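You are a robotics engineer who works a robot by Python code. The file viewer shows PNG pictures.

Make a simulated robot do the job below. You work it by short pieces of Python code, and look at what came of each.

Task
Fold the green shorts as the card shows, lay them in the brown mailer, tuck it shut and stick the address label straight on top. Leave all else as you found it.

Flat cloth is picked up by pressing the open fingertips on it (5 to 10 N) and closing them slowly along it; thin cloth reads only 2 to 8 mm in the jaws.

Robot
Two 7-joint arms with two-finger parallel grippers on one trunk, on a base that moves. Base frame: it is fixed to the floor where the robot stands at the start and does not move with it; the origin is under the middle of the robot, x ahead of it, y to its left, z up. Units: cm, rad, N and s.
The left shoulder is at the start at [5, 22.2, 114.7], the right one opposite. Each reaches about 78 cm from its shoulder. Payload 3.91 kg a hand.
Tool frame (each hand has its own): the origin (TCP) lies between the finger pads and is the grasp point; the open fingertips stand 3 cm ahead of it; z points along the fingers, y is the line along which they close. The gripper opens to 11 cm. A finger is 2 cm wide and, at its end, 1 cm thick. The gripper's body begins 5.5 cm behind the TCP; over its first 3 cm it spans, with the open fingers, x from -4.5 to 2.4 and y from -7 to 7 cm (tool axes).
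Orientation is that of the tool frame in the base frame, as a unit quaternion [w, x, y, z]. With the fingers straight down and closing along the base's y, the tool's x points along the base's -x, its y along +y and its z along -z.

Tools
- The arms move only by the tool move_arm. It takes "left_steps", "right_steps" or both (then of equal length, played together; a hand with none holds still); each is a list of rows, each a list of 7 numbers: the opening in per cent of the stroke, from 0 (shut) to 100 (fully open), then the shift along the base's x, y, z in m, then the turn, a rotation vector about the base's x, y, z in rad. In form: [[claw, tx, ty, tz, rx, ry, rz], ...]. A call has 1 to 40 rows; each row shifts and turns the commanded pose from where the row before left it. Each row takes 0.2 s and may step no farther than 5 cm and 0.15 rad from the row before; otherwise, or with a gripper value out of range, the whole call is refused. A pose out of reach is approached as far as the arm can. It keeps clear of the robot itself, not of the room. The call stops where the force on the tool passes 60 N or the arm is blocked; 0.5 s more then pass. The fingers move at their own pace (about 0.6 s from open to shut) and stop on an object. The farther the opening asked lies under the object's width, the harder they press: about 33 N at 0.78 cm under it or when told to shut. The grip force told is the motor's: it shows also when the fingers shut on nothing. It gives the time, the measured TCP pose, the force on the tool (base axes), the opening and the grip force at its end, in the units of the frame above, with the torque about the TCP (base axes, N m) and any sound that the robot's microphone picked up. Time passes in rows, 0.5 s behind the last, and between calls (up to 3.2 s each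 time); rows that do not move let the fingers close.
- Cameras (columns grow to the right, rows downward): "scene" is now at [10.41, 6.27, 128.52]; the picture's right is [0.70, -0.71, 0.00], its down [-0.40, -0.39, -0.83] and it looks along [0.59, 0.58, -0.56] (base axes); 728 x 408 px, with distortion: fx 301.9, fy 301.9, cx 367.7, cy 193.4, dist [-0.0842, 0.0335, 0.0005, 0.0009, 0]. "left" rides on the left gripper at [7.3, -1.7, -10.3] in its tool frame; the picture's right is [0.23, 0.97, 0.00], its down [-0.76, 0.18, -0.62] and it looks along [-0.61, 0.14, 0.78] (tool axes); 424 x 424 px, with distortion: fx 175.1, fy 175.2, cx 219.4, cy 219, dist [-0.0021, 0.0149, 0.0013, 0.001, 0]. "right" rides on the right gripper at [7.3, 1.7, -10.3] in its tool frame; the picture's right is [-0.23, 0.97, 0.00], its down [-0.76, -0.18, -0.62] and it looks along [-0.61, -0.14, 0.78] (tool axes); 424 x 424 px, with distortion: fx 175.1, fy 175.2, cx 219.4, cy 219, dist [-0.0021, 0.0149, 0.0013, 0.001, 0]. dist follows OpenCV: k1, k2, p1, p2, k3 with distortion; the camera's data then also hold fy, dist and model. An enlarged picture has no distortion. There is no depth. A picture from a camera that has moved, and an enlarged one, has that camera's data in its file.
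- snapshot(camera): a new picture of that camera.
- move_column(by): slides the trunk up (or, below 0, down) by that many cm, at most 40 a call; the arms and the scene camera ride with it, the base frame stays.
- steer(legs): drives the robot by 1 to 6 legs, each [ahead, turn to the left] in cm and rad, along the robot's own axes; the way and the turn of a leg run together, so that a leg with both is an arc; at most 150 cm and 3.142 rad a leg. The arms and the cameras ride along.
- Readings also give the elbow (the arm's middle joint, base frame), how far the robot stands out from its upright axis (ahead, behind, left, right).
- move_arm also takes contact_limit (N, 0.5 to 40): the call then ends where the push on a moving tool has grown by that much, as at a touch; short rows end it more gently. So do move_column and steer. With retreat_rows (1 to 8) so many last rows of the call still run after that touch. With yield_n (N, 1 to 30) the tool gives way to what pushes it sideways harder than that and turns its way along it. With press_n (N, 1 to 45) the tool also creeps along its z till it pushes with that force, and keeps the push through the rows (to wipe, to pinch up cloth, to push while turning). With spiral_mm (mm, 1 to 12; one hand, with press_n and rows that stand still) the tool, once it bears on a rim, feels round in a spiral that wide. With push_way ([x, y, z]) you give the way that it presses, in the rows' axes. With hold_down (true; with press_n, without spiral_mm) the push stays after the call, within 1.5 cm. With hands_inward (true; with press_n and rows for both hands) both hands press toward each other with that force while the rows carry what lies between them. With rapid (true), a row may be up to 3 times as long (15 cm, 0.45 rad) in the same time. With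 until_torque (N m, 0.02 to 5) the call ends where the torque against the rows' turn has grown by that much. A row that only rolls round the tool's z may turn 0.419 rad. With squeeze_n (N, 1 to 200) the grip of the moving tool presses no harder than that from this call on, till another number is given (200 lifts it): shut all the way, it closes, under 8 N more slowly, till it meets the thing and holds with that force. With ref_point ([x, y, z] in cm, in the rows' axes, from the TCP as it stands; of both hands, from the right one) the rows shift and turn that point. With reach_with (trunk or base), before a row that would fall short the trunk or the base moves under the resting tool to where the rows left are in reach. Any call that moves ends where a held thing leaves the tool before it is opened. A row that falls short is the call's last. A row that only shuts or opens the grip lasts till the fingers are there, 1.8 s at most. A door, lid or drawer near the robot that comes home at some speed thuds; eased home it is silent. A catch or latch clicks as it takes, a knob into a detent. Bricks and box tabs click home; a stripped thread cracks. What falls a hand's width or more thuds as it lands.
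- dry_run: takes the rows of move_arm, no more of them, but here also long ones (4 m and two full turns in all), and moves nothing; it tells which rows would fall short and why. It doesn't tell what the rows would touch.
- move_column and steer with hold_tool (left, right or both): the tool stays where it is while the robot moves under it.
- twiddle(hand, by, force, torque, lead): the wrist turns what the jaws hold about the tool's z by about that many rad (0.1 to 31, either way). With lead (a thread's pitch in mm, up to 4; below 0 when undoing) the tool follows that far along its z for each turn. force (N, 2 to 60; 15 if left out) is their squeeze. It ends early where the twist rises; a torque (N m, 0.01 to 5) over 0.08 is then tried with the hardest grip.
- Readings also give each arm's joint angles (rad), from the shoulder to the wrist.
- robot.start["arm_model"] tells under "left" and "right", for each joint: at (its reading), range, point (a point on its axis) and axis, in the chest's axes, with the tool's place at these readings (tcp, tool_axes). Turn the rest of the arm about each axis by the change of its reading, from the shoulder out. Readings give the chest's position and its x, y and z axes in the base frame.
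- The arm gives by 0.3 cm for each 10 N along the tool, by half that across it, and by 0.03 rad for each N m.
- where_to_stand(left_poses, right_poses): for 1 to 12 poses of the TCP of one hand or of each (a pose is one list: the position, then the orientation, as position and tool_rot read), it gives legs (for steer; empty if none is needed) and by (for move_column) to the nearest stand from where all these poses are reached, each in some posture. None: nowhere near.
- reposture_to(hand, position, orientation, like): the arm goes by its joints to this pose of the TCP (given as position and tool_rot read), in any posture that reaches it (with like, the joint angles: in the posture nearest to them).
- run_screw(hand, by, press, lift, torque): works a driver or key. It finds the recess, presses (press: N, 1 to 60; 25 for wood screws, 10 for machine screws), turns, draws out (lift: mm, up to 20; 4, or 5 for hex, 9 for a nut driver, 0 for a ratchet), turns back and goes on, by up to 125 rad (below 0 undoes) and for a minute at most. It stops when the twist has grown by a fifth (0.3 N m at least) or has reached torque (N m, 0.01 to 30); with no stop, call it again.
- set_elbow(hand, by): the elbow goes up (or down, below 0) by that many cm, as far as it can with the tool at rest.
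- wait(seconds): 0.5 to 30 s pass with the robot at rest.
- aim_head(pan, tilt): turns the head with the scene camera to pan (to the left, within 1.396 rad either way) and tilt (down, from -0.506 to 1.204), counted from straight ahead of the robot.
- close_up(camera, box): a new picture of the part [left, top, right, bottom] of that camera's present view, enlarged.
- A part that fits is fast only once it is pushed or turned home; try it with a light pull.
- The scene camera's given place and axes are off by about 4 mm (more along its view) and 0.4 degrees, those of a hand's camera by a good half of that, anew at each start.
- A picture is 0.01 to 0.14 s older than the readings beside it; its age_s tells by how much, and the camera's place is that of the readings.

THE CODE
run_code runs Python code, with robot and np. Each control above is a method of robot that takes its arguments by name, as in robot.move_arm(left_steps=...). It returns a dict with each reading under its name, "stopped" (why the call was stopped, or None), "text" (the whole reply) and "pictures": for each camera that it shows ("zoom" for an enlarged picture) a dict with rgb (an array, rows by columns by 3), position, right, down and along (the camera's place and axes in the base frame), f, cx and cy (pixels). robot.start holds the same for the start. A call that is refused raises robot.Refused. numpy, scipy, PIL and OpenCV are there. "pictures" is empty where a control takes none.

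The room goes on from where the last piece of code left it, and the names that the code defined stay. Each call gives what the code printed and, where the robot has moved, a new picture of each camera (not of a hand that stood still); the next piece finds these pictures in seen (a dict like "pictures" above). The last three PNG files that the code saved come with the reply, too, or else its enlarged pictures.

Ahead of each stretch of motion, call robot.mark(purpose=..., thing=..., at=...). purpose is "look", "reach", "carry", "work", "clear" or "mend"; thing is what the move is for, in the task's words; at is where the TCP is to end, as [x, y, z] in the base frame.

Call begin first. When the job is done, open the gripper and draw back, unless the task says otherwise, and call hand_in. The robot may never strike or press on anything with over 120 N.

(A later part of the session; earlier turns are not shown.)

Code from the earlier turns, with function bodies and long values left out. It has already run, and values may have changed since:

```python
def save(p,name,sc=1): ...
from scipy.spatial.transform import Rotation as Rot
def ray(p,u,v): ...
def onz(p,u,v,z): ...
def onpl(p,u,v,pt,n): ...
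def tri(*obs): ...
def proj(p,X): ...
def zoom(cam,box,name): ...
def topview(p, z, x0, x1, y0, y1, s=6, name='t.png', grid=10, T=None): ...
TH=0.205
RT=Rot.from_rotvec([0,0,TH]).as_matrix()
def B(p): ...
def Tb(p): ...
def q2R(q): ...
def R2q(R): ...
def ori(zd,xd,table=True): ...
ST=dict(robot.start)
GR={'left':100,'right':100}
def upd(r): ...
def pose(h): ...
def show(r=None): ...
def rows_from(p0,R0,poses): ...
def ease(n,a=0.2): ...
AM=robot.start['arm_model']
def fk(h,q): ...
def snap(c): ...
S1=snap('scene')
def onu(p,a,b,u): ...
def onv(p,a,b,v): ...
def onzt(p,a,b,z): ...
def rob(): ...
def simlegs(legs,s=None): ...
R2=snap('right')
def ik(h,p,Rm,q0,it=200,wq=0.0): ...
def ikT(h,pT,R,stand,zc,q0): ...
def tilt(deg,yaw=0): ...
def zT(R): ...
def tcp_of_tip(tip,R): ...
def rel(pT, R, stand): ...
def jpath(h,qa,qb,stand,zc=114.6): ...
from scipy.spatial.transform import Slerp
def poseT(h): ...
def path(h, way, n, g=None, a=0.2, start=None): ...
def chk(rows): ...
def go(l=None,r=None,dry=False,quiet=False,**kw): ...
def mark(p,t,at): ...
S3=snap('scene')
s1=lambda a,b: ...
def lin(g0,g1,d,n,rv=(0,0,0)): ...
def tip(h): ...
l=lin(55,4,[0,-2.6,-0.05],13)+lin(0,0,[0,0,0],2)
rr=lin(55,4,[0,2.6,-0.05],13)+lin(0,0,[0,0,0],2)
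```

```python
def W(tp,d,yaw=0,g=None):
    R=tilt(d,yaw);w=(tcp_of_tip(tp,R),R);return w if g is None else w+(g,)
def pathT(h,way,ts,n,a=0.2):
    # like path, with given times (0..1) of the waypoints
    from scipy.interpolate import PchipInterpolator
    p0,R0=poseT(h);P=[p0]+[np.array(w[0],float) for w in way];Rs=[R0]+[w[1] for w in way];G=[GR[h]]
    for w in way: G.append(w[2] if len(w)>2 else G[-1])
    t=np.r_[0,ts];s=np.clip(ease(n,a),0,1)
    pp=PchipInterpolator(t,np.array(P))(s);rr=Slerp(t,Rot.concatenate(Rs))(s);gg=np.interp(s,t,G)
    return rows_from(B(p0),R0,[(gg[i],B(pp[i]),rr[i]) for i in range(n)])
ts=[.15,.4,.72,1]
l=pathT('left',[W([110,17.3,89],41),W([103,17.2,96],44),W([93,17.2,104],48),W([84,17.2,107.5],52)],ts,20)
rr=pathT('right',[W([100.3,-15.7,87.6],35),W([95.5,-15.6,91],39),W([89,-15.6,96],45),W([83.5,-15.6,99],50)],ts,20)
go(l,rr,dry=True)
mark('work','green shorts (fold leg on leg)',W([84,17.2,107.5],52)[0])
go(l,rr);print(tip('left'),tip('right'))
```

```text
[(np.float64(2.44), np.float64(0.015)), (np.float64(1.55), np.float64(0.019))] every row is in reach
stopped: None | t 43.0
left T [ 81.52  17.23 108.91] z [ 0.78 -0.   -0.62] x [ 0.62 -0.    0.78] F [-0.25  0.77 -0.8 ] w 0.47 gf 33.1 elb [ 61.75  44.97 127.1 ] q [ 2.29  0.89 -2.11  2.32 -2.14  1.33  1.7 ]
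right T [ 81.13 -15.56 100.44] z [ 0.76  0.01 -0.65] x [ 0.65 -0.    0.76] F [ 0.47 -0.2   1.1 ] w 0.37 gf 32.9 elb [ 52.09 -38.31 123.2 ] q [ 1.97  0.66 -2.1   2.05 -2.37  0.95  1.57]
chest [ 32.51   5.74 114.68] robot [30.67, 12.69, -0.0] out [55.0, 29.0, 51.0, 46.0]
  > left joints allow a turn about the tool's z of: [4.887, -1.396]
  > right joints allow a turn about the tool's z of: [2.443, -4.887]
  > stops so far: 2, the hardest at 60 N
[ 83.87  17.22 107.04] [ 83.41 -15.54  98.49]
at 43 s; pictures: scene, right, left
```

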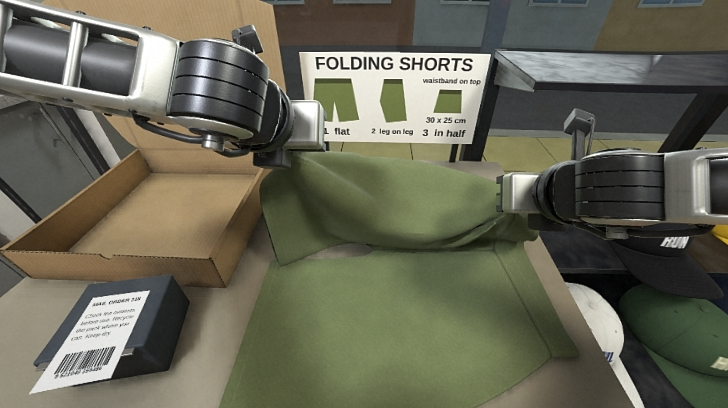

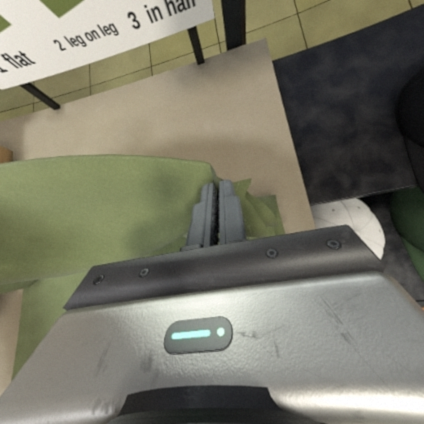

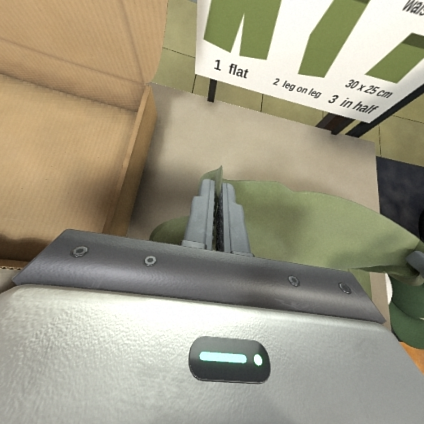

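```python
S5=snap('scene');R5=snap('right');L5=snap('left')
zoom('scene',[240,120,560,300],'a.png');zoom('left',[140,90,424,374],'b.png');zoom('right',[0,60,300,360],'c.png');
```

```text
at 44 s; pictures: a.png, b.png, c.png
```

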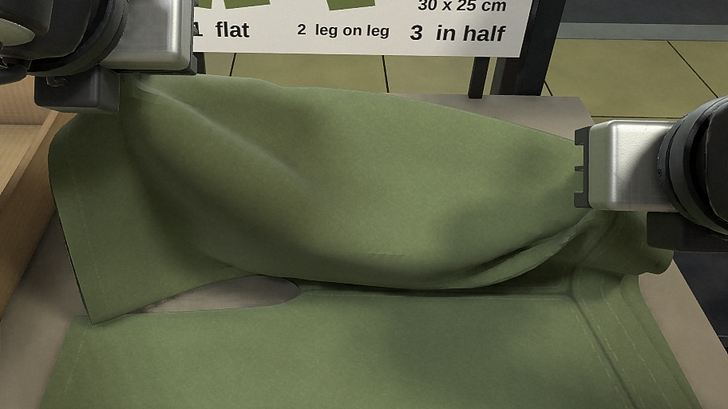

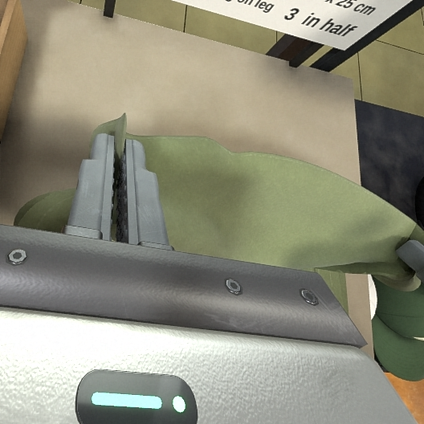

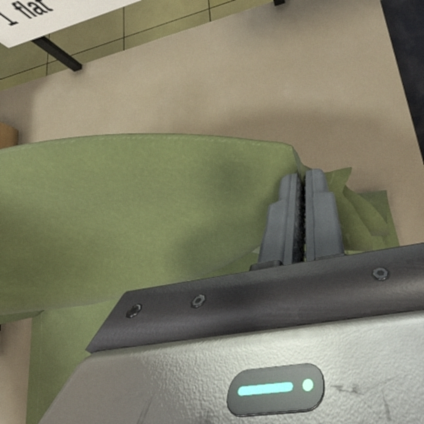

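```python
print(simlegs([[-19,0.205]]))
st=tuple(simlegs([[-19,0.205]]))
for h in('left','right'):
    p,R=poseT(h);print(h,ikT(h,p,R,st,114.6,ST[h+'_joint angles'])[:2])
mark('work','green shorts (fold leg on leg)',poseT('left')[0])
r=upd(robot.steer(legs=[[-19,0.205]],hold_tool='both'));show(r);print(rob(),tip('left'),tip('right'))
```

```text
[13.74  8.12 -0.  ]
left (array([ 1.95,  0.29, -2.01,  1.24, -1.94,  0.89,  1.19]), 0.02)
right (array([ 1.9 ,  0.61, -2.18,  1.36, -2.02,  0.63,  1.13]), 0.01)
stopped: None | t 49.2
left T [ 81.6   17.36 108.81] z [ 0.78  0.   -0.63] x [ 0.63 -0.01  0.78] F [-2.9  -0.21 -2.7 ] w 0.47 gf 32.7 elb [ 45.88  36.93 124.4 ] q [ 1.94  0.3  -2.    1.23 -1.95  0.9   1.17]
right T [ 81.22 -15.42 100.43] z [ 0.76  0.01 -0.65] x [ 0.65 -0.    0.76] F [-0.95  1.83 -0.4 ] w 0.37 gf 33.1 elb [ 43.37 -30.16 121.3 ] q [ 1.87  0.61 -2.15  1.36 -2.03  0.65  1.13]
chest [ 13.68   7.59 114.72] robot [11.64, 10.17, 0.209] out [71.0, 29.0, 36.0, 45.0]
  > stops so far: 2, the hardest at 60 N
(np.float64(13.46654787603863), np.float64(7.5875284712717495), 0.0040000000000000036) [ 83.94  17.37 106.93] [ 83.5  -15.39  98.48]
at 49 s; pictures: scene
```

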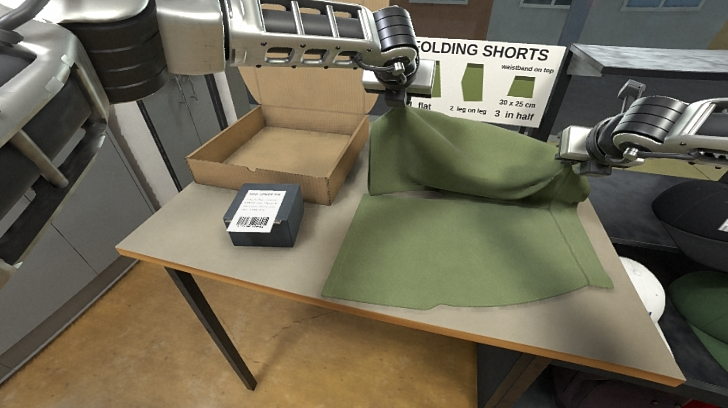

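```python
ts=[.5,1]
l=pathT('left',[W([77,17.2,110.5],76),W([67.5,17.2,107.8],102)],ts,14)
rr=pathT('right',[W([79.3,-15.5,101],75),W([73.5,-15.5,99.5],102)],ts,14)
go(l,rr,dry=True)
mark('work','green shorts (fold leg on leg)',W([67.5,17.2,107.8],102)[0])
go(l,rr);print(tip('left'),tip('right'))
zoom('scene',[310,70,650,320],'a.png');
```

```text
[(np.float64(1.94), np.float64(0.075)), (np.float64(1.23), np.float64(0.078))] left hand would fall short: row 11, 12, 13 (row 11: joint 3, 5 at its end (1 is at the shoulder); short by 1.5 cm and 0.07 rad; another posture of the arm reaches the last pose; with reach_with the robot looks for a place from which the rows are in reach)
right hand would fall short: row 6, 7, 8, 9, 10, 11, 12, 13, 14 (row 6: joint 5 at its end (1 is at the shoulder); short by 0.3 cm and 0.035 rad; another posture of the arm reaches the last pose; with reach_with the robot looks for a place from which the rows are in reach)
stopped: None | t 51.4
left T [ 75.42  17.25 111.23] z [ 0.95 -0.   -0.31] x [0.31 0.   0.95] F [-2.34  2.02 -2.4 ] w 0.47 gf 32.9 elb [ 43.82  41.33 125.7 ] q [ 2.02  0.45 -2.06  1.74 -2.59  1.06  1.78]
right T [ 77.58 -15.49 101.74] z [ 0.93  0.   -0.36] x [0.36 0.   0.93] F [0.57 0.29 1.1 ] w 0.37 gf 32.9 elb [ 39.87 -35.66 114.4 ] q [ 1.58  0.85 -1.78  1.71 -2.86  0.83  1.52]
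chest [ 13.69   7.61 114.71] robot [11.63, 10.17, 0.209] out [67.0, 29.0, 40.0, 50.0]
  > right hand out of reach, approached as far as the arm can: row 6 (row 6: joint 5 at its end (1 is at the shoulder); short by 0.3 cm and 0.035 rad)
  > left joints allow a turn about the tool's z of: [5.236, -1.745]
  > right joints allow a turn about the tool's z of: [1.92, -4.538]
  > stops so far: 2, the hardest at 60 N
[ 78.27  17.24 110.3 ] [ 80.39 -15.48 100.67]
at 52 s; pictures: scene, right, left, a.png
```

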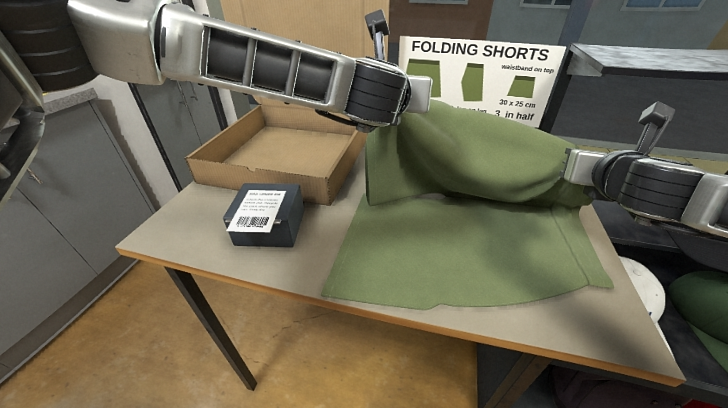

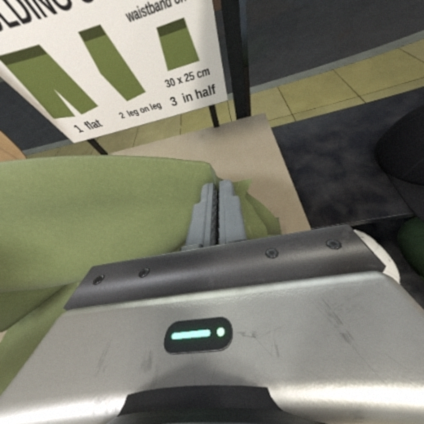

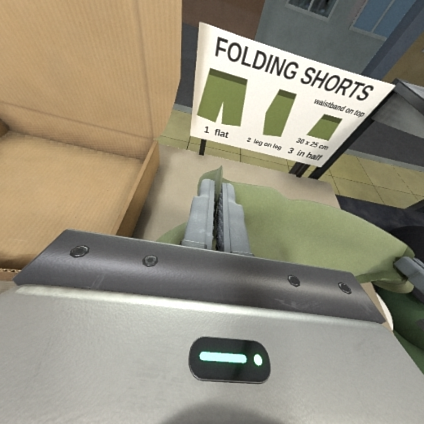

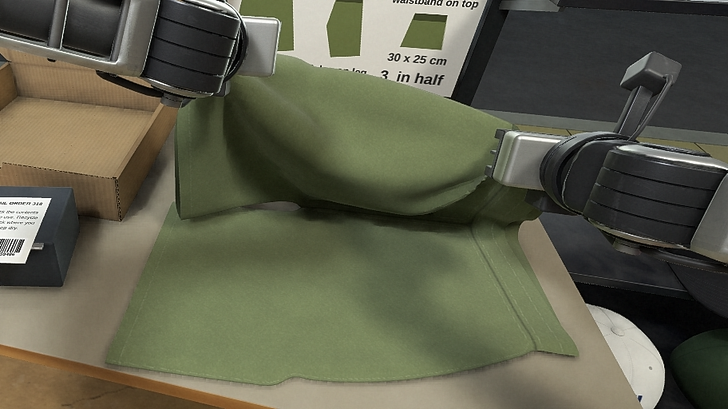

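```python
def ok(l=None,r=None,pr=False):
    k={}
    if l is not None: k['left_steps']=l
    if r is not None: k['right_steps']=r
    t=robot.dry_run(**k)['text']
    good='every row is in reach' in t
    if pr or not good: 
        if pr is not None: print([chk(x) for x in k.values()],t[:330])
    return good
def sgo(l=None,r=None,**kw):
    if not ok(l,r): raise Exception('dry run not clean')
    return go(l,r,**kw)
for h,sg,tp in(('left',-1,[65,17.2,105.5]),('right',1,[72,-15.5,98])):
    for yaw in(0,20,35,50,65):
        o=[]
        for tl_ in(70,80,90,100,115):
            rows=pathT(h,[W(tp,tl_,sg*yaw)],[1],14)
            o.append((tl_,ok(*( (rows,None) if h=='left' else (None,rows)),pr=None)))
        print(h,yaw,o)
```

```text
left 0 [(70, True), (80, True), (90, True), (100, False), (115, False)]
left 20 [(70, True), (80, False), (90, False), (100, False), (115, False)]
left 35 [(70, True), (80, False), (90, False), (100, False), (115, False)]
left 50 [(70, True), (80, True), (90, False), (100, False), (115, False)]
left 65 [(70, True), (80, True), (90, True), (100, False), (115, False)]
right 0 [(70, False), (80, False), (90, False), (100, False), (115, False)]
right 20 [(70, True), (80, False), (90, False), (100, False), (115, False)]
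right 35 [(70, True), (80, True), (90, False), (100, False), (115, False)]
right 50 [(70, True), (80, True), (90, True), (100, False), (115, False)]
right 65 [(70, True), (80, True), (90, True), (100, True), (115, False)]
at 52 s; pictures: scene
```

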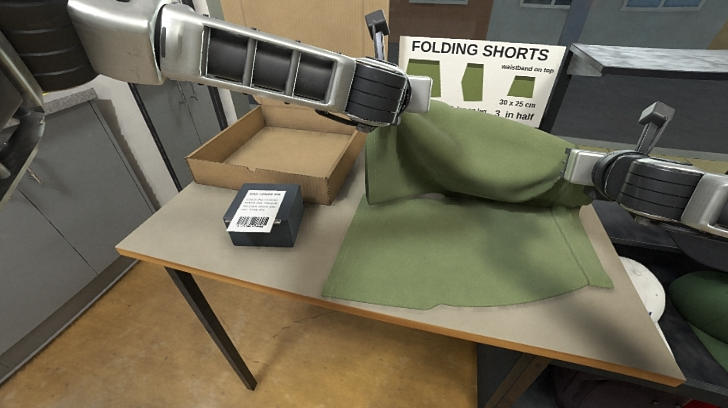

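```python
def ikfree(h,p,Rm,q0,elb=None,it=150):
    q=np.array(q0,float)
    for k in range(it):
        P,M,pts,axs=fk(h,q)
        e=np.r_[(p-P),20*Rot.from_matrix(Rm@M.T).as_rotvec()]
        J=np.array([np.r_[np.cross(a,P-c),20*a] for c,a in zip(pts,axs)]).T
        dq=J.T@np.linalg.solve(J@J.T+1*np.eye(6),e)
        if np.linalg.norm(e)<0.01: break
        q=q+dq*min(1,0.15/np.abs(dq).max())
    return q,np.linalg.norm(e)
def family(h,pT,R,stand,zc,q0,steps=40,d=0.09):
    u,v,hd=stand;Rc=Rot.from_rotvec([0,0,TH+hd]).as_matrix();c=B([u,v,zc])
    p=Rc.T@(B(pT)-c);Rm=Rc.T@R.as_matrix();rg=np.array(AM[h]['range'])
    qa,e=ikfree(h,p,Rm,q0);out=[]
    if e>0.1: return out
    for sg in(1,-1):
        q=qa.copy();prev=None;o=[]
        for i in range(steps):
            P,M,pts,axs=fk(h,q);J=np.array([np.r_[np.cross(a,P-c_),20*a] for c_,a in zip(pts,axs)]).T
            nv=np.linalg.svd(J)[2][-1]
            nv=nv*sg if prev is None else nv*np.sign(nv@prev)
            prev=nv
            o.append((q.copy(),Tb(Rc@pts[3]+c),float(np.min(np.minimum(q-rg[:,0],rg[:,1]-q)))))
            q,_=ikfree(h,p,Rm,q+d*nv)
        out=out+o if sg==1 else o[:0:-1]+out
    return out
for h,tp in(('left',[65,17.2,105.5]),('right',[72,-15.5,98])):
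    w=W(tp,105)
    print(h)
    for q,e,m in family(h,w[0],w[1],rob(),114.6,ST[h+'_joint angles'],steps=30,d=.12)[::4]: print('  ',q,e,round(m,2))
```

```text
left
   [ 0.05 -0.02 -0.47  2.13 -4.13  0.54  0.8 ] [21.62 28.34 84.98] -1.27
   [ 0.2   0.21 -0.65  2.13 -4.18  0.79  1.04] [25.6  35.   86.12] -1.32
   [ 0.4   0.42 -0.87  2.13 -4.15  1.03  1.23] [30.24 40.49 89.39] -1.28
   [ 0.64  0.55 -1.14  2.13 -4.08  1.25  1.39] [34.67 43.99 94.02] -1.21
   [ 0.91  0.62 -1.43  2.13 -3.98  1.44  1.55] [38.52 45.59 99.25] -1.12
   [ 1.19  0.62 -1.73  2.13 -3.87  1.6   1.71] [ 41.74  45.56 104.79] -1.01
   [ 1.45  0.55 -2.01  2.13 -3.73  1.74  1.9 ] [ 44.32  43.98 110.58] -0.87
   [ 1.68  0.42 -2.26  2.13 -3.55  1.86  2.12] [ 46.07  40.74 116.35] -0.68
   [ 1.86  0.25 -2.47  2.13 -3.33  1.94  2.38] [ 46.72  35.97 121.53] -0.47
   [ 2.01  0.04 -2.64  2.13 -3.09  1.96  2.66] [ 46.11  30.03 125.56] -0.23
   [ 2.11 -0.2  -2.78  2.13 -2.85  1.91  2.94] [ 44.2   23.29 128.02] -0.22
   [ 2.2  -0.46 -2.92  2.13 -2.62  1.8   3.21] [ 40.96  16.21 128.52] -0.35
   [ 2.25 -0.75 -3.06  2.13 -2.43  1.62  3.46] [ 36.57   9.52 126.69] -0.49
   [ 2.25 -1.04 -3.24  2.13 -2.29  1.41  3.67] [ 31.58   4.3  122.58] -0.67
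   [ 2.11 -1.28 -3.51  2.13 -2.2   1.22  3.83] [ 27.42   1.58 117.77] -0.94
right
   [ 0.08  0.08 -0.03  1.82 -3.79  0.08  0.72] [ 22.81 -16.81  85.16] -0.93
   [ 0.08  0.12 -0.07  1.82 -4.11  0.11  1.07] [ 22.87 -18.1   85.3 ] -1.24
   [ 0.09  0.24 -0.17  1.82 -4.36  0.22  1.42] [ 23.22 -21.4   85.94] -1.49
   [ 0.16  0.47 -0.39  1.82 -4.4   0.46  1.66] [ 24.76 -27.44  88.41] -1.54
   [ 0.31  0.68 -0.67  1.82 -4.34  0.69  1.81] [ 27.36 -32.41  92.35] -1.48
   [ 0.52  0.83 -0.99  1.82 -4.26  0.89  1.93] [ 30.24 -35.34  96.63] -1.4
   [ 0.78  0.9  -1.33  1.82 -4.18  1.06  2.04] [ 32.99 -36.66 100.65] -1.32
   [ 1.04  0.91 -1.67  1.82 -4.1   1.2   2.14] [ 35.63 -36.86 104.47] -1.24
   [ 1.31  0.87 -2.01  1.82 -4.    1.34  2.26] [ 38.34 -36.03 108.35] -1.14
   [ 1.54  0.75 -2.34  1.82 -3.87  1.48  2.4 ] [ 41.22 -33.86 112.43] -1.01
   [ 1.71  0.58 -2.63  1.82 -3.7   1.62  2.58] [ 44.08 -29.92 116.4 ] -0.84
   [ 1.81  0.35 -2.88  1.82 -3.49  1.73  2.81] [ 46.34 -24.27 119.45] -0.63
   [ 1.85  0.11 -3.09  1.82 -3.25  1.79  3.06] [ 47.54 -17.62 120.91] -0.52
   [ 1.84 -0.14 -3.29  1.82 -3.    1.79  3.32] [ 47.5  -10.73 120.59] -0.72
   [ 1.78 -0.37 -3.5   1.82 -2.76  1.72  3.57] [ 46.25  -4.28 118.52] -0.94
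at 52 s; pictures: none, as the robot has not moved
```

```python
def tryp(h,way,ts,n):
    rows=pathT(h,way,ts,n);return rows,ok(*((rows,None) if h=='left' else (None,rows)),pr=None)
ts=[.5,1]
for d in (90,85,80,75,70,65):
    l,g=tryp('left',[W([67,17.2,107],d),W([59,17.2,97],d-8)],ts,14)
    if g: print('left',d);break
found=False
for d,yw in ((72,15),(68,10),(66,0),(62,0),(58,0)):
    rr,g=tryp('right',[W([73.5,-15.6,98.5],d,yw),W([68.8,-15.6,92.8],d-8,yw)],ts,14)
    if g: print('right',d,yw);break
mark('work','green shorts (fold leg on leg)',W([59,17.2,97],75)[0])
sgo(l,rr);print(tip('left'),tip('right'))
zoom('scene',[310,130,650,330],'a.png');
```

```text
left 90
right 72 15
stopped: None | t 55.9
left T [55.97 16.93 97.44] z [ 0.99  0.01 -0.14] x [0.14 0.   0.99] F [-2.01  1.13 -3.  ] w 0.47 gf 33.0 elb [ 46.84  29.28 124.3 ] q [ 1.95  0.01 -2.56  2.32 -2.86  1.85  2.71]
right T [ 66.2  -16.34  94.12] z [ 0.87  0.23 -0.44] x [0.42 0.11 0.9 ] F [-0.06  0.22  2.  ] w 0.37 gf 32.9 elb [ 29.11 -40.78 105.  ] q [ 0.73  1.14 -1.03  2.05 -2.86  0.68  1.06]
chest [ 13.67   7.6  114.72] robot [11.64, 10.17, 0.209] out [56.0, 29.0, 29.0, 56.0]
  > left joints allow a turn about the tool's z of: [0.0, 0.0]
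  > right joints allow a turn about the tool's z of: [3.491, -4.014]
  > stops so far: 2, the hardest at 60 N
[58.94 16.96 97.01] [ 68.81 -15.64  92.81]
at 56 s; pictures: scene, right, left, a.png
```

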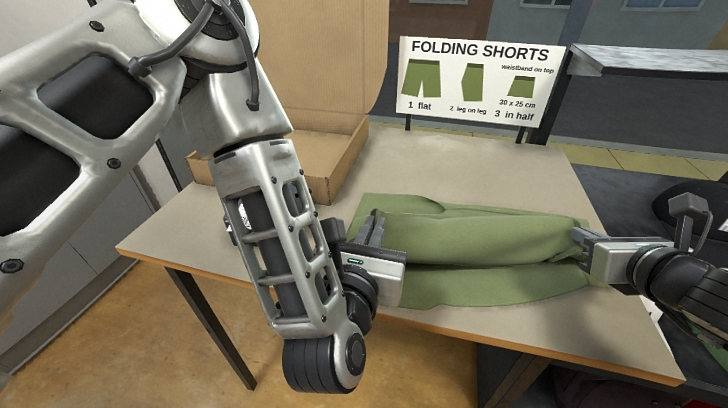

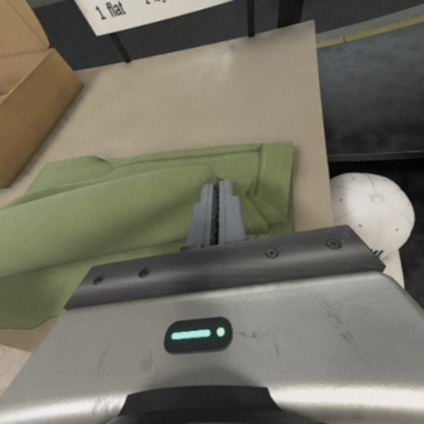

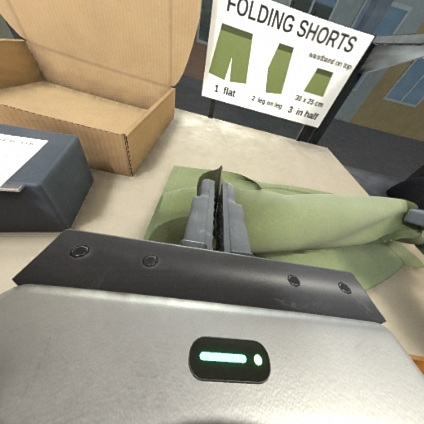

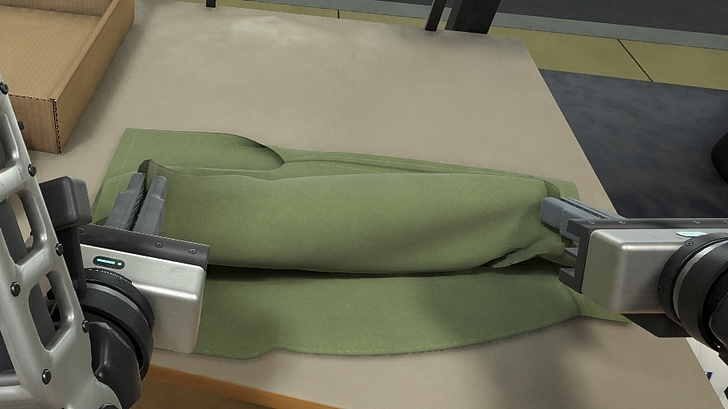

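```python
S6=snap('scene');R6=snap('right');L6=snap('left')
topview(S6,85.6,45,95,-32,35,s=11,name='a.png',T=B,grid=5)
zoom('right',[0,90,320,410],'b.png');zoom('left',[124,100,424,400],'c.png');
```

```text
at 56 s; pictures: a.png, b.png, c.png
```

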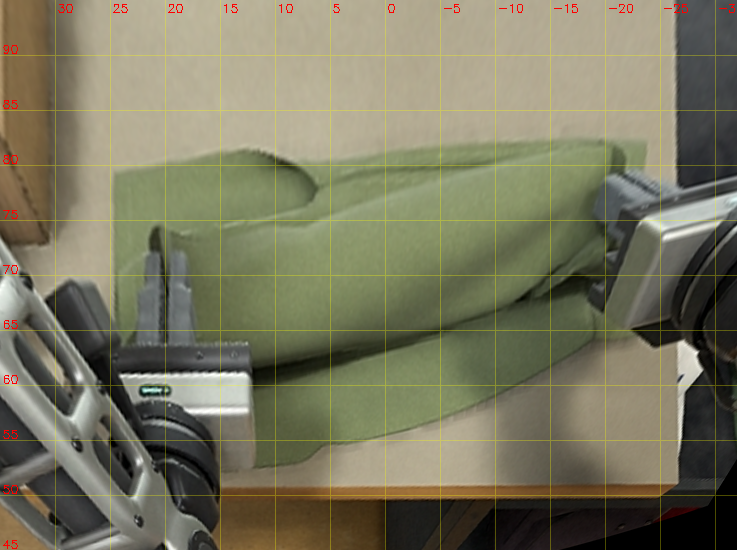

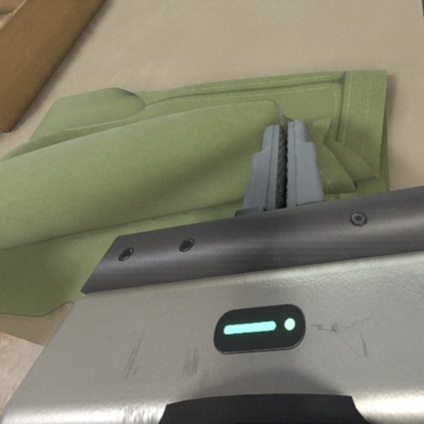

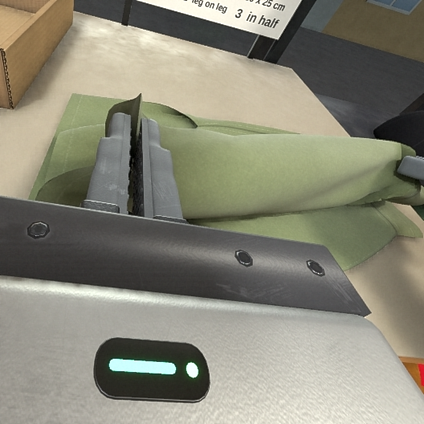

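```python
for d in (95,90,86,82):
    l,g=tryp('left',[W([64.5,17.2,101.5],d)],[1],7)
    if g: print('left',d);break
for d,yw in ((76,15),(72,15),(68,15),(64,15)):
    rr,g=tryp('right',[W([72.3,-15.6,95.5],d,yw)],[1],7)
    if g: print('right',d,yw);break
mark('work','green shorts (fold leg on leg)',W([64.5,17.2,101.5],86)[0])
sgo(l,rr);print(tip('left'),tip('right'))
topview(snap('scene'),85.6,45,95,-32,35,s=11,name='a.png',T=B,grid=5)
zoom('right',[0,90,320,410],'b.png');
```

```text
left 82
right 76 15
stopped: None | t 58.9
left T [ 61.55  17.39 101.85] z [ 0.99  0.   -0.13] x [ 0.13 -0.    0.99] F [-1.35  0.38 -3.8 ] w 0.47 gf 33.3 elb [ 44.59  32.2  129.1 ] q [ 2.13  0.11 -2.56  2.24 -2.86  1.59  2.62]
right T [ 69.48 -16.39  96.25] z [ 0.94  0.25 -0.25] x [0.24 0.06 0.97] F [-1.06  0.32  0.4 ] w 0.37 gf 32.7 elb [ 27.38 -35.82  95.7 ] q [ 0.34  0.83 -0.45  1.94 -2.85  0.58  0.62]
chest [ 13.67   7.6  114.73] robot [11.64, 10.17, 0.209] out [59.0, 29.0, 31.0, 51.0]
  > left joints allow a turn about the tool's z of: [5.585, -0.349]
  > right joints allow a turn about the tool's z of: [2.793, -3.665]
  > stops so far: 2, the hardest at 60 N
[ 64.52  17.4  101.45] [ 72.29 -15.63  95.51]
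at 59 s; pictures: scene, right, left, a.png, b.png
```

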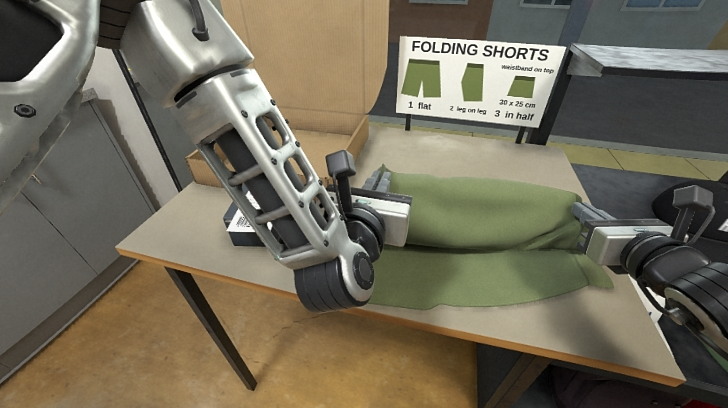

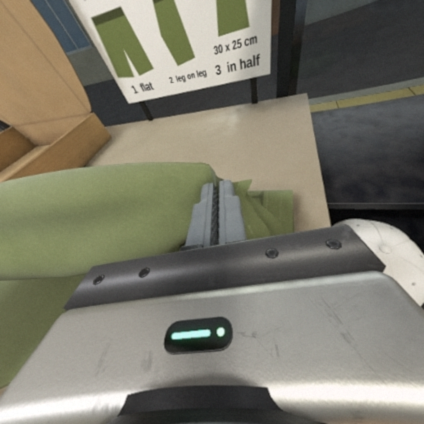

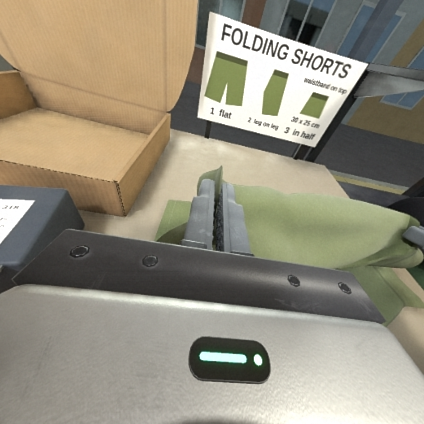

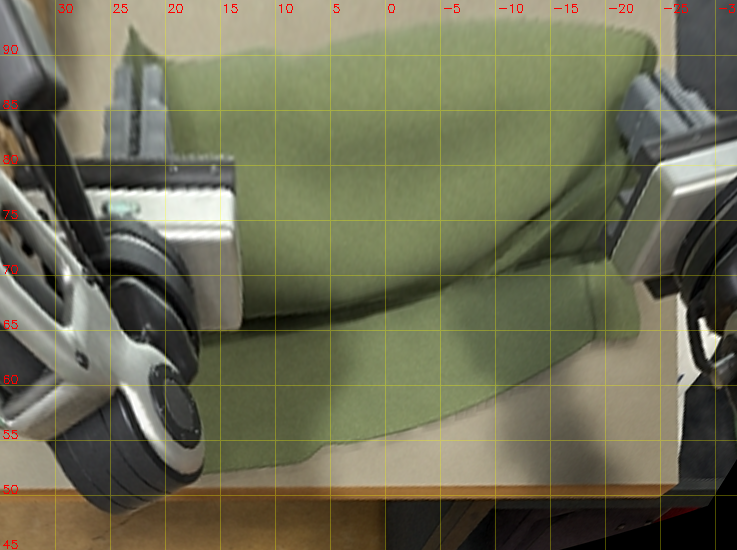

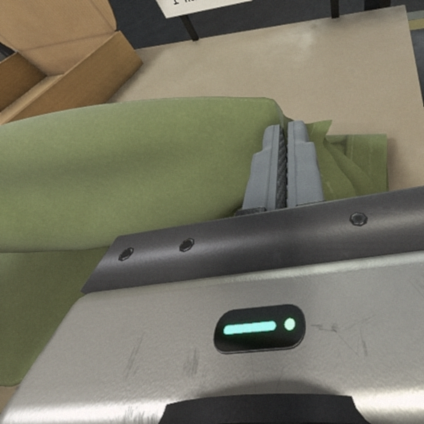

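```python
def WO(tp,zd,xd,g=None):
    R=ori(zd,xd);w=(tcp_of_tip(tp,R),R);return w if g is None else w+(g,)
print('fold corner at waist',onzt(R6,294,143,86),onzt(seen['right'],293,191,86))
print('black cap top',[ (Tb(X),e) for X,e in [tri((S1,588,188),(S3,655,187))]],'white',[ (Tb(X),e) for X,e in [tri((seen['right'],368,226),(R2,307,78))]])
def flipway(s,T):
    return [WO(T[0],[0.55,s*0.84,-0.05],[0,0,1]),WO(T[1],[0.1,s,-0.05],[-0.6,0,0.8]),WO(T[2],[0,s*0.9,-0.42],[-0.92,0,0.4]),WO(T[3],[-0.05,s*0.62,-0.78],[-1,0,0.1])]
TL=[[76,17.3,110.5],[67,17.3,108],[58,17.3,97.5],[54.3,17.3,88.5]]
TR=[[79.5,-15.6,101],[73.5,-15.6,99.5],[68,-15.6,93],[65.5,-15.6,88.5]]
wl=flipway(-1,TL);wr=flipway(1,TR)
ts=[.3,.56,.8,1]
l=pathT('left',wl,ts,36);rr=pathT('right',wr,ts,36)
ok(l,rr,pr=True)
```

```text
fold corner at waist [ 81.26 -22.81  86.  ] [ 81.62 -22.69  86.  ]
black cap top [(array([ 96.23, -51.96,  91.25]), [0.99, 0.99])] white [(array([ 79.73, -33.39,  80.61]), [0.22, 0.22])]
[(np.float64(2.11), np.float64(0.108)), (np.float64(1.32), np.float64(0.102))] left hand would fall short: row 1, 2, 3, 4, 5, 6, 7, 8, 9, 10, 11, 12, 13, 14, 15, 16, 17, 18, 19, 20, 21, 22, 23, 24, 25, 26, 27, 28, 29, 30, 31, 32, 33, 34, 35 (row 1: joint 3, 5 at its end (1 is at the shoulder); short by 0.7 cm and 0.035 rad; another posture of the arm reaches the last pose; with reach_with the robot looks f
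at 59 s; pictures: scene
```

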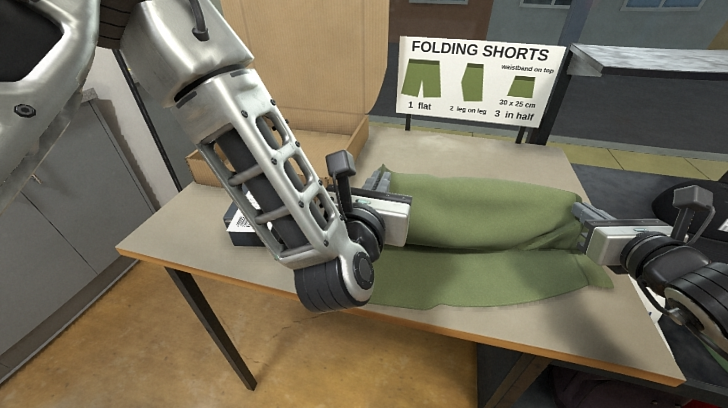

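```python
def dr(h,rows):
    t=robot.dry_run(**{h+'_steps':rows})['text'];return t[:t.find(')')+1][:400] if 'every row' not in t else 'OK'
def flipway2(s,T,d0,d1,d2):
    c=lambda d:np.cos(np.radians(d));sn=lambda d:np.sin(np.radians(d))
    return [W(T[0],90-d0,s*22),WO(T[1],[0.5*c(d1),s*0.87*c(d1),-sn(d1)],[0,0,1]),WO(T[2],[0.1,s*c(d2),-sn(d2)],[-0.6,0,0.8]),WO(T[3],[0,s*0.87,-0.5],[-0.92,0,0.4]),WO(T[4],[-0.05,s*0.62,-0.78],[-1,0,0.1])]
TL=[[72,17.3,107],[76,17.3,110.5],[67,17.3,108],[58,17.3,97.5],[54.3,17.3,88.5]]
TR=[[77,-15.6,99],[79.5,-15.6,101],[73.5,-15.6,99.5],[68,-15.6,93],[65.5,-15.6,88.5]]
ts=[.17,.35,.6,.82,1]
for ds in((25,15,10),(32,25,20),(40,30,25)):
    print(ds)
    print('  L',dr('left',pathT('left',flipway2(-1,TL,*ds),ts,36)))
    print('  R',dr('right',pathT('right',flipway2(1,TR,*ds),ts,36)))
```

```text
(25, 15, 10)
  L left hand would fall short: row 2, 4, 6, 8, 9, 10, 11, 12, 13, 14, 15, 16, 17, 18, 19, 20, 21, 22, 23, 24, 25, 26, 27, 28, 29, 30, 31, 32, 33, 34, 36 (row 2: joint 3, 5 at its end (1 is at the shoulder)
  R OK
(32, 25, 20)
  L left hand would fall short: row 2, 28, 29, 30, 31, 32, 33, 34, 35 (row 2: joint 3, 5 at its end (1 is at the shoulder)
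  R OK
(40, 30, 25)
  L OK
  R OK
at 59 s; pictures: scene
```

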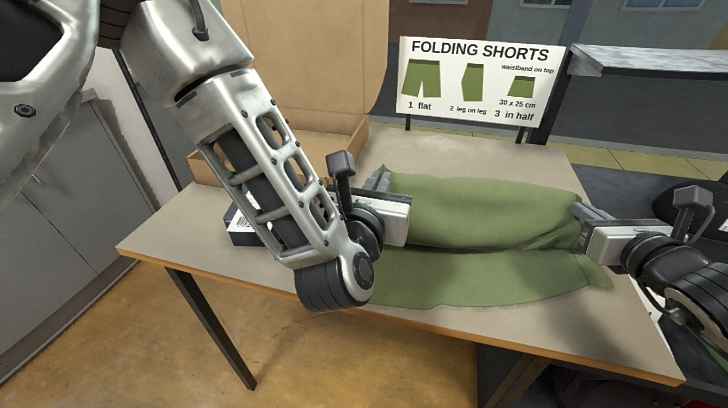

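```python
TL=[[73,17.3,107],[79,17.3,110.5],[67.5,17.3,107.5],[58,17.3,97.5],[54.3,17.3,88.5]]
TR=[[77.5,-15.6,98.7],[81,-15.6,100.8],[74,-15.6,99.2],[68,-15.6,93],[65.5,-15.6,88.5]]
wl=flipway2(-1,TL,40,30,25);wr=flipway2(1,TR,25,15,12)
print(dr('left',pathT('left',wl,ts,36)),dr('right',pathT('right',wr,ts,36)))
l=pathT('left',wl[:3],[.3,.6,1],24);rr=pathT('right',wr[:3],[.3,.6,1],24);print(chk(l),chk(rr))
mark('work','green shorts (fold leg on leg)',wl[2][0])
sgo(l,rr);print(tip('left'),tip('right'))
zoom('scene',[300,70,660,330],'a.png');
```

```text
OK OK
(np.float64(1.97), np.float64(0.118)) (np.float64(1.11), np.float64(0.112))
stopped: None | t 64.5
left T [ 67.24  20.06 108.75] z [ 0.1  -0.9  -0.42] x [-0.61 -0.39  0.69] F [ 2.07 -3.29 -2.6 ] w 0.43 gf 33.3 elb [ 40.02  50.51 113.  ] q [ 1.45  0.82 -1.33  1.4  -0.7   1.05 -1.83]
right T [ 73.74 -18.28 100.06] z [ 0.11  0.97 -0.2 ] x [-0.57  0.22  0.79] F [2.29 7.08 3.1 ] w 0.34 gf 33.1 elb [ 44.71 -27.17 107.3 ] q [ 1.22  0.47 -0.51  0.31 -1.14  1.74 -2.31]
chest [ 13.66   7.61 115.04] robot [11.64, 10.17, 0.209] out [65.0, 29.0, 50.0, 49.0]
  > left joints allow a turn about the tool's z of: [1.222, -5.411]
  > right joints allow a turn about the tool's z of: [5.236, -0.698]
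  > stops so far: 2, the hardest at 60 N
[ 67.54  17.35 107.5 ] [ 74.07 -15.36  99.47]
at 65 s; pictures: scene, right, left, a.png
```

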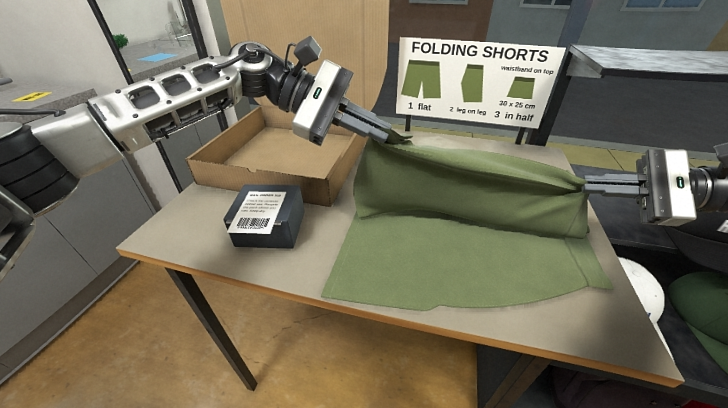

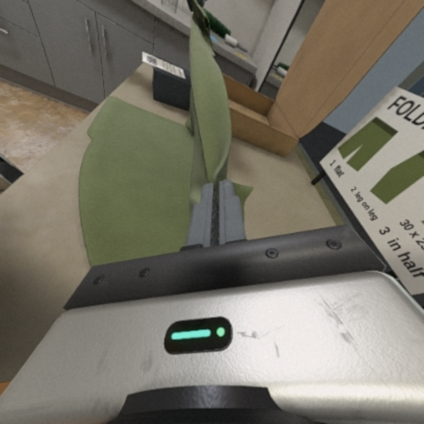

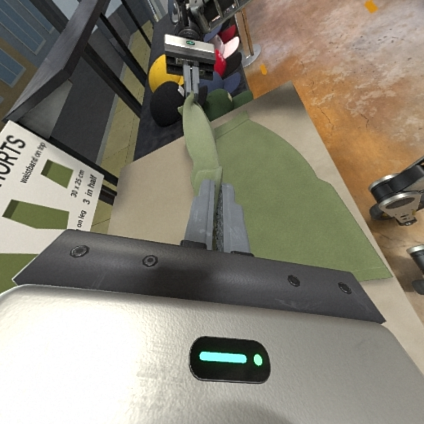

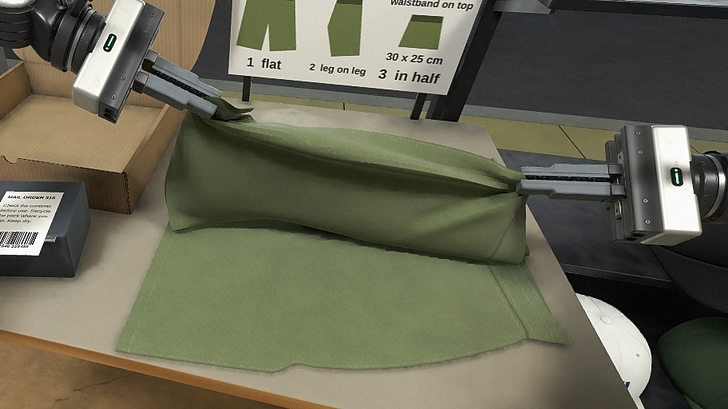

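```python
zoom('right',[100,0,340,240],'a.png');zoom('left',[120,50,320,250],'b.png');zoom('scene',[370,110,620,230],'c.png');
```

```text
at 66 s; pictures: a.png, b.png, c.png
```

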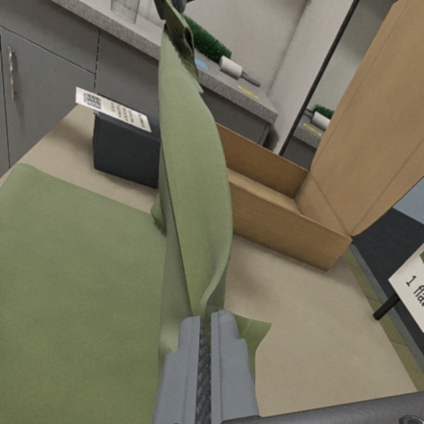

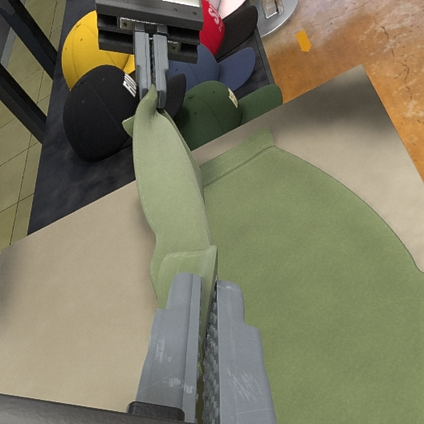

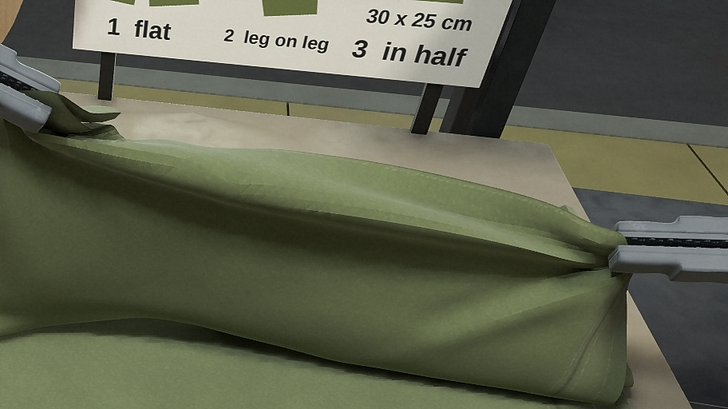

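```python
wl=[WO([65.5,16,106.3],[0.05,-0.9,-0.42],[-0.8,0,0.6]),WO([60,16,100.5],[0,-0.87,-0.5],[-0.97,0,0.22])]
wr=[WO([72.7,-14.4,98.3],[0.08,0.96,-0.25],[-0.8,0,0.6]),WO([69.3,-14.4,95],[0.03,0.9,-0.42],[-0.97,0,0.22])]
l=pathT('left',wl,[.45,1],11);rr=pathT('right',wr,[.45,1],11);print(chk(l),chk(rr))
mark('work','green shorts (fold leg on leg)',wl[-1][0])
sgo(l,rr);print(tip('left'),tip('right'))
zoom('scene',[300,100,660,330],'a.png');
```

```text
(np.float64(1.74), np.float64(0.082)) (np.float64(0.93), np.float64(0.093))
stopped: None | t 69.2
left T [ 59.99  18.6  102.04] z [ 0.   -0.86 -0.5 ] x [-0.98 -0.1   0.17] F [ 1.31 -0.58 -1.8 ] w 0.43 gf 32.8 elb [ 37.19  52.63 110.  ] q [ 1.29  0.93 -1.3   1.69 -0.85  1.   -2.46]
right T [ 69.34 -17.22  96.14] z [ 0.04  0.91 -0.42] x [-0.98  0.12  0.17] F [1.81 3.3  2.1 ] w 0.34 gf 33.0 elb [ 39.99 -31.19 102.  ] q [ 0.96  0.63 -0.51  0.88 -1.23  1.65 -2.85]
chest [ 13.67   7.6  114.76] robot [11.64, 10.17, 0.209] out [60.0, 29.0, 52.0, 47.0]
  > left joints allow a turn about the tool's z of: [0.698, -6.283]
  > right joints allow a turn about the tool's z of: [5.934, -0.175]
  > stops so far: 2, the hardest at 60 N
[ 59.99  16.   100.53] [ 69.45 -14.5   94.87]
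at 69 s; pictures: scene, right, left, a.png
```

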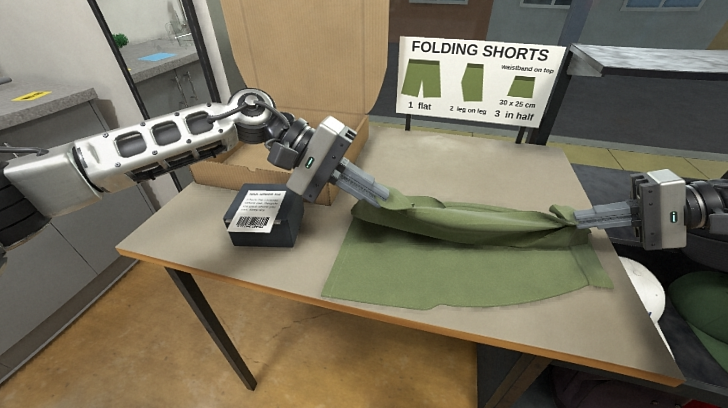

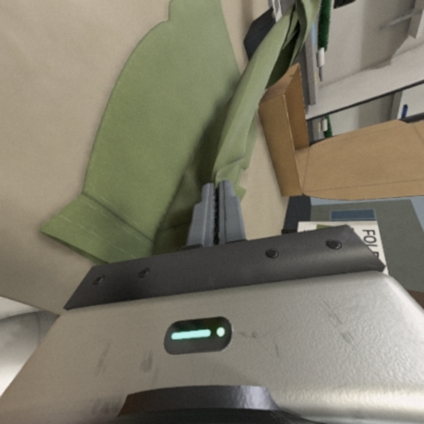

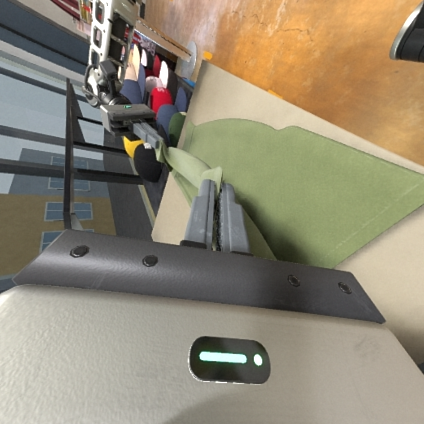

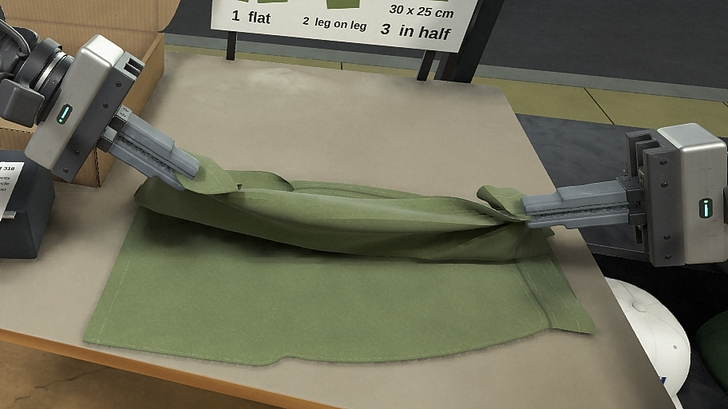

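```python
S7=snap('scene');R7=snap('right');L7=snap('left')
za=zoom('right',[140,0,360,220],'a.png');zb_=zoom('left',[130,90,290,250],'b.png');zc_=zoom('scene',[350,160,600,300],'c.png')
```

```text
at 69 s; pictures: a.png, b.png, c.png
```

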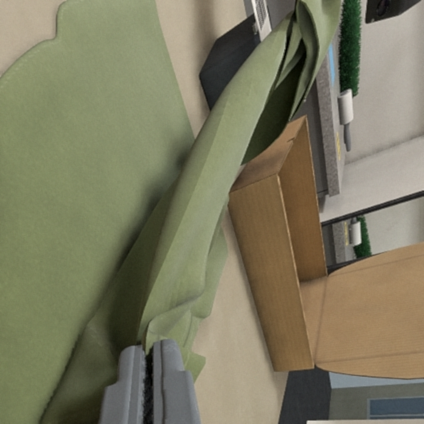

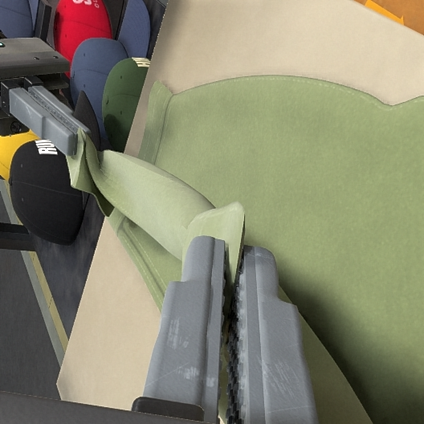

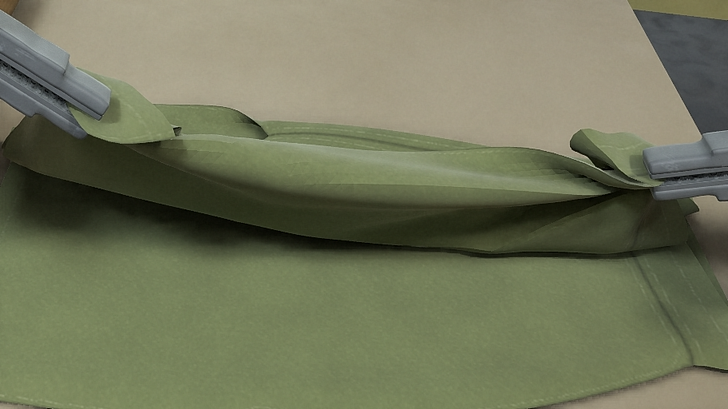

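```python
def cand(s,tp,dn,yo,back):
    # dn: fingers below level, yo: x yawed outward, back: fingers lean toward robot
    z=np.array([0,s*np.cos(np.radians(dn)),-np.sin(np.radians(dn))]);R=ori(z,[-1,0,0])
    R=Rot.from_rotvec(B([0,np.radians(back),0]))*R
    R=Rot.from_rotvec([0,0,s*np.radians(yo)])*R
    return (tcp_of_tip(tp,R),R)
for h,s,tp in(('left',-1,[59,16.3,99]),('right',1,[68.5,-14.7,94])):
    for dn,yo,bk in((60,0,0),(60,15,0),(60,30,0),(75,0,0),(75,15,0),(75,30,0),(75,15,15),(90,0,0),(90,20,0),(90,20,20)):
        w=cand(s,tp,dn,yo,bk);M=RT.T@w[1].as_matrix();e=0.8*M[:,0]+0.6*M[:,2]
        print(h,dn,yo,bk,'e',e,dr(h,pathT(h,[w],[1],14))[:150])
```

```text
left 60 0 0 e [-0.8  -0.3  -0.52] OK
left 60 15 0 e [-0.85 -0.08 -0.52] OK
left 60 30 0 e [-0.84  0.14 -0.52] OK
left 75 0 0 e [-0.8  -0.16 -0.58] OK
left 75 15 0 e [-0.81  0.06 -0.58] OK
left 75 30 0 e [-0.77  0.27 -0.58] OK
left 75 15 15 e [-0.93  0.09 -0.35] OK
left 90 0 0 e [-0.8  0.  -0.6] OK
left 90 20 0 e [-0.75  0.27 -0.6 ] OK
left 90 20 20 e [-0.9   0.33 -0.29] OK
right 60 0 0 e [-0.8   0.3  -0.52] OK
right 60 15 0 e [-0.85  0.08 -0.52] right hand would fall short: row 11 (row 11: joint 7 at its end (1 is at the shoulder)
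right 60 30 0 e [-0.84 -0.14 -0.52] right hand would fall short: row 6, 7, 8, 9, 10, 11, 12 (row 6: joint 7 at its end (1 is at the shoulder)
right 75 0 0 e [-0.8   0.16 -0.58] OK
right 75 15 0 e [-0.81 -0.06 -0.58] OK
right 75 30 0 e [-0.77 -0.27 -0.58] right hand would fall short: row 7, 8, 9, 10, 11, 12 (row 7: joint 7 at its end (1 is at the shoulder)
right 75 15 15 e [-0.93 -0.09 -0.35] OK
right 90 0 0 e [-0.8  0.  -0.6] OK
right 90 20 0 e [-0.75 -0.27 -0.6 ] OK
right 90 20 20 e [-0.9  -0.33 -0.29] right hand would fall short: row 10, 11, 12 (row 10: joint 7 at its end (1 is at the shoulder)
at 69 s; pictures: scene
```

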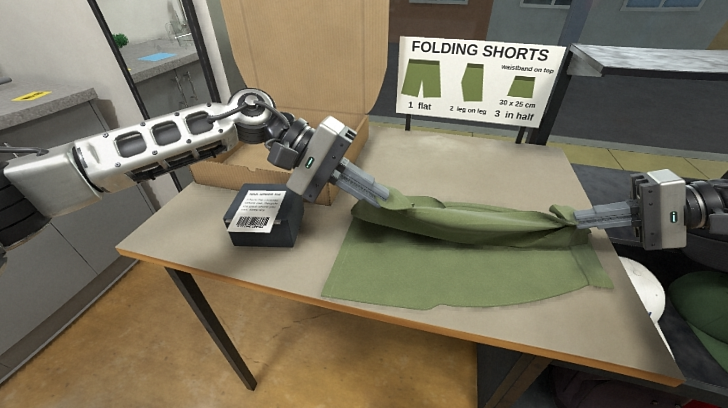

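```python
wl=cand(-1,[58.5,16,98.5],70,24,12);wr=cand(1,[68.5,-14.5,93.7],75,15,15)
l=pathT('left',[wl],[1],13);rr=pathT('right',[wr],[1],13);print(chk(l),chk(rr))
mark('work','green shorts (fold leg on leg)',wl[0])
sgo(l,rr);print(tip('left'),tip('right'))
zoom('scene',[320,150,620,320],'a.png');
```

```text
(np.float64(0.19), np.float64(0.084)) (np.float64(0.2), np.float64(0.091))
stopped: None | t 72.3
left T [ 59.54  16.65 101.31] z [-0.32 -0.23 -0.92] x [-0.89  0.4   0.21] F [ 1.08 -0.22 -0.2 ] w 0.4 gf 33.1 elb [ 45.8   41.96 116.  ] q [ 1.61  0.48 -1.5   1.36 -1.15  1.68 -2.6 ]
right T [ 69.12 -15.32  96.4 ] z [-0.3   0.23 -0.93] x [-0.94 -0.22  0.25] F [1.67 0.67 1.2 ] w 0.34 gf 32.9 elb [ 46.58 -25.01 111.8 ] q [ 1.44  0.42 -1.22  0.71 -1.55  1.9  -3.01]
chest [ 13.68   7.57 114.75] robot [11.64, 10.17, 0.209] out [66.0, 29.0, 41.0, 39.0]
  > left joints allow a turn about the tool's z of: [0.349, -6.109]
  > right joints allow a turn about the tool's z of: [5.934, 0.0]
  > stops so far: 2, the hardest at 60 N
[58.58 15.96 98.55] [ 68.21 -14.63  93.62]
at 73 s; pictures: scene, right, left, a.png
```

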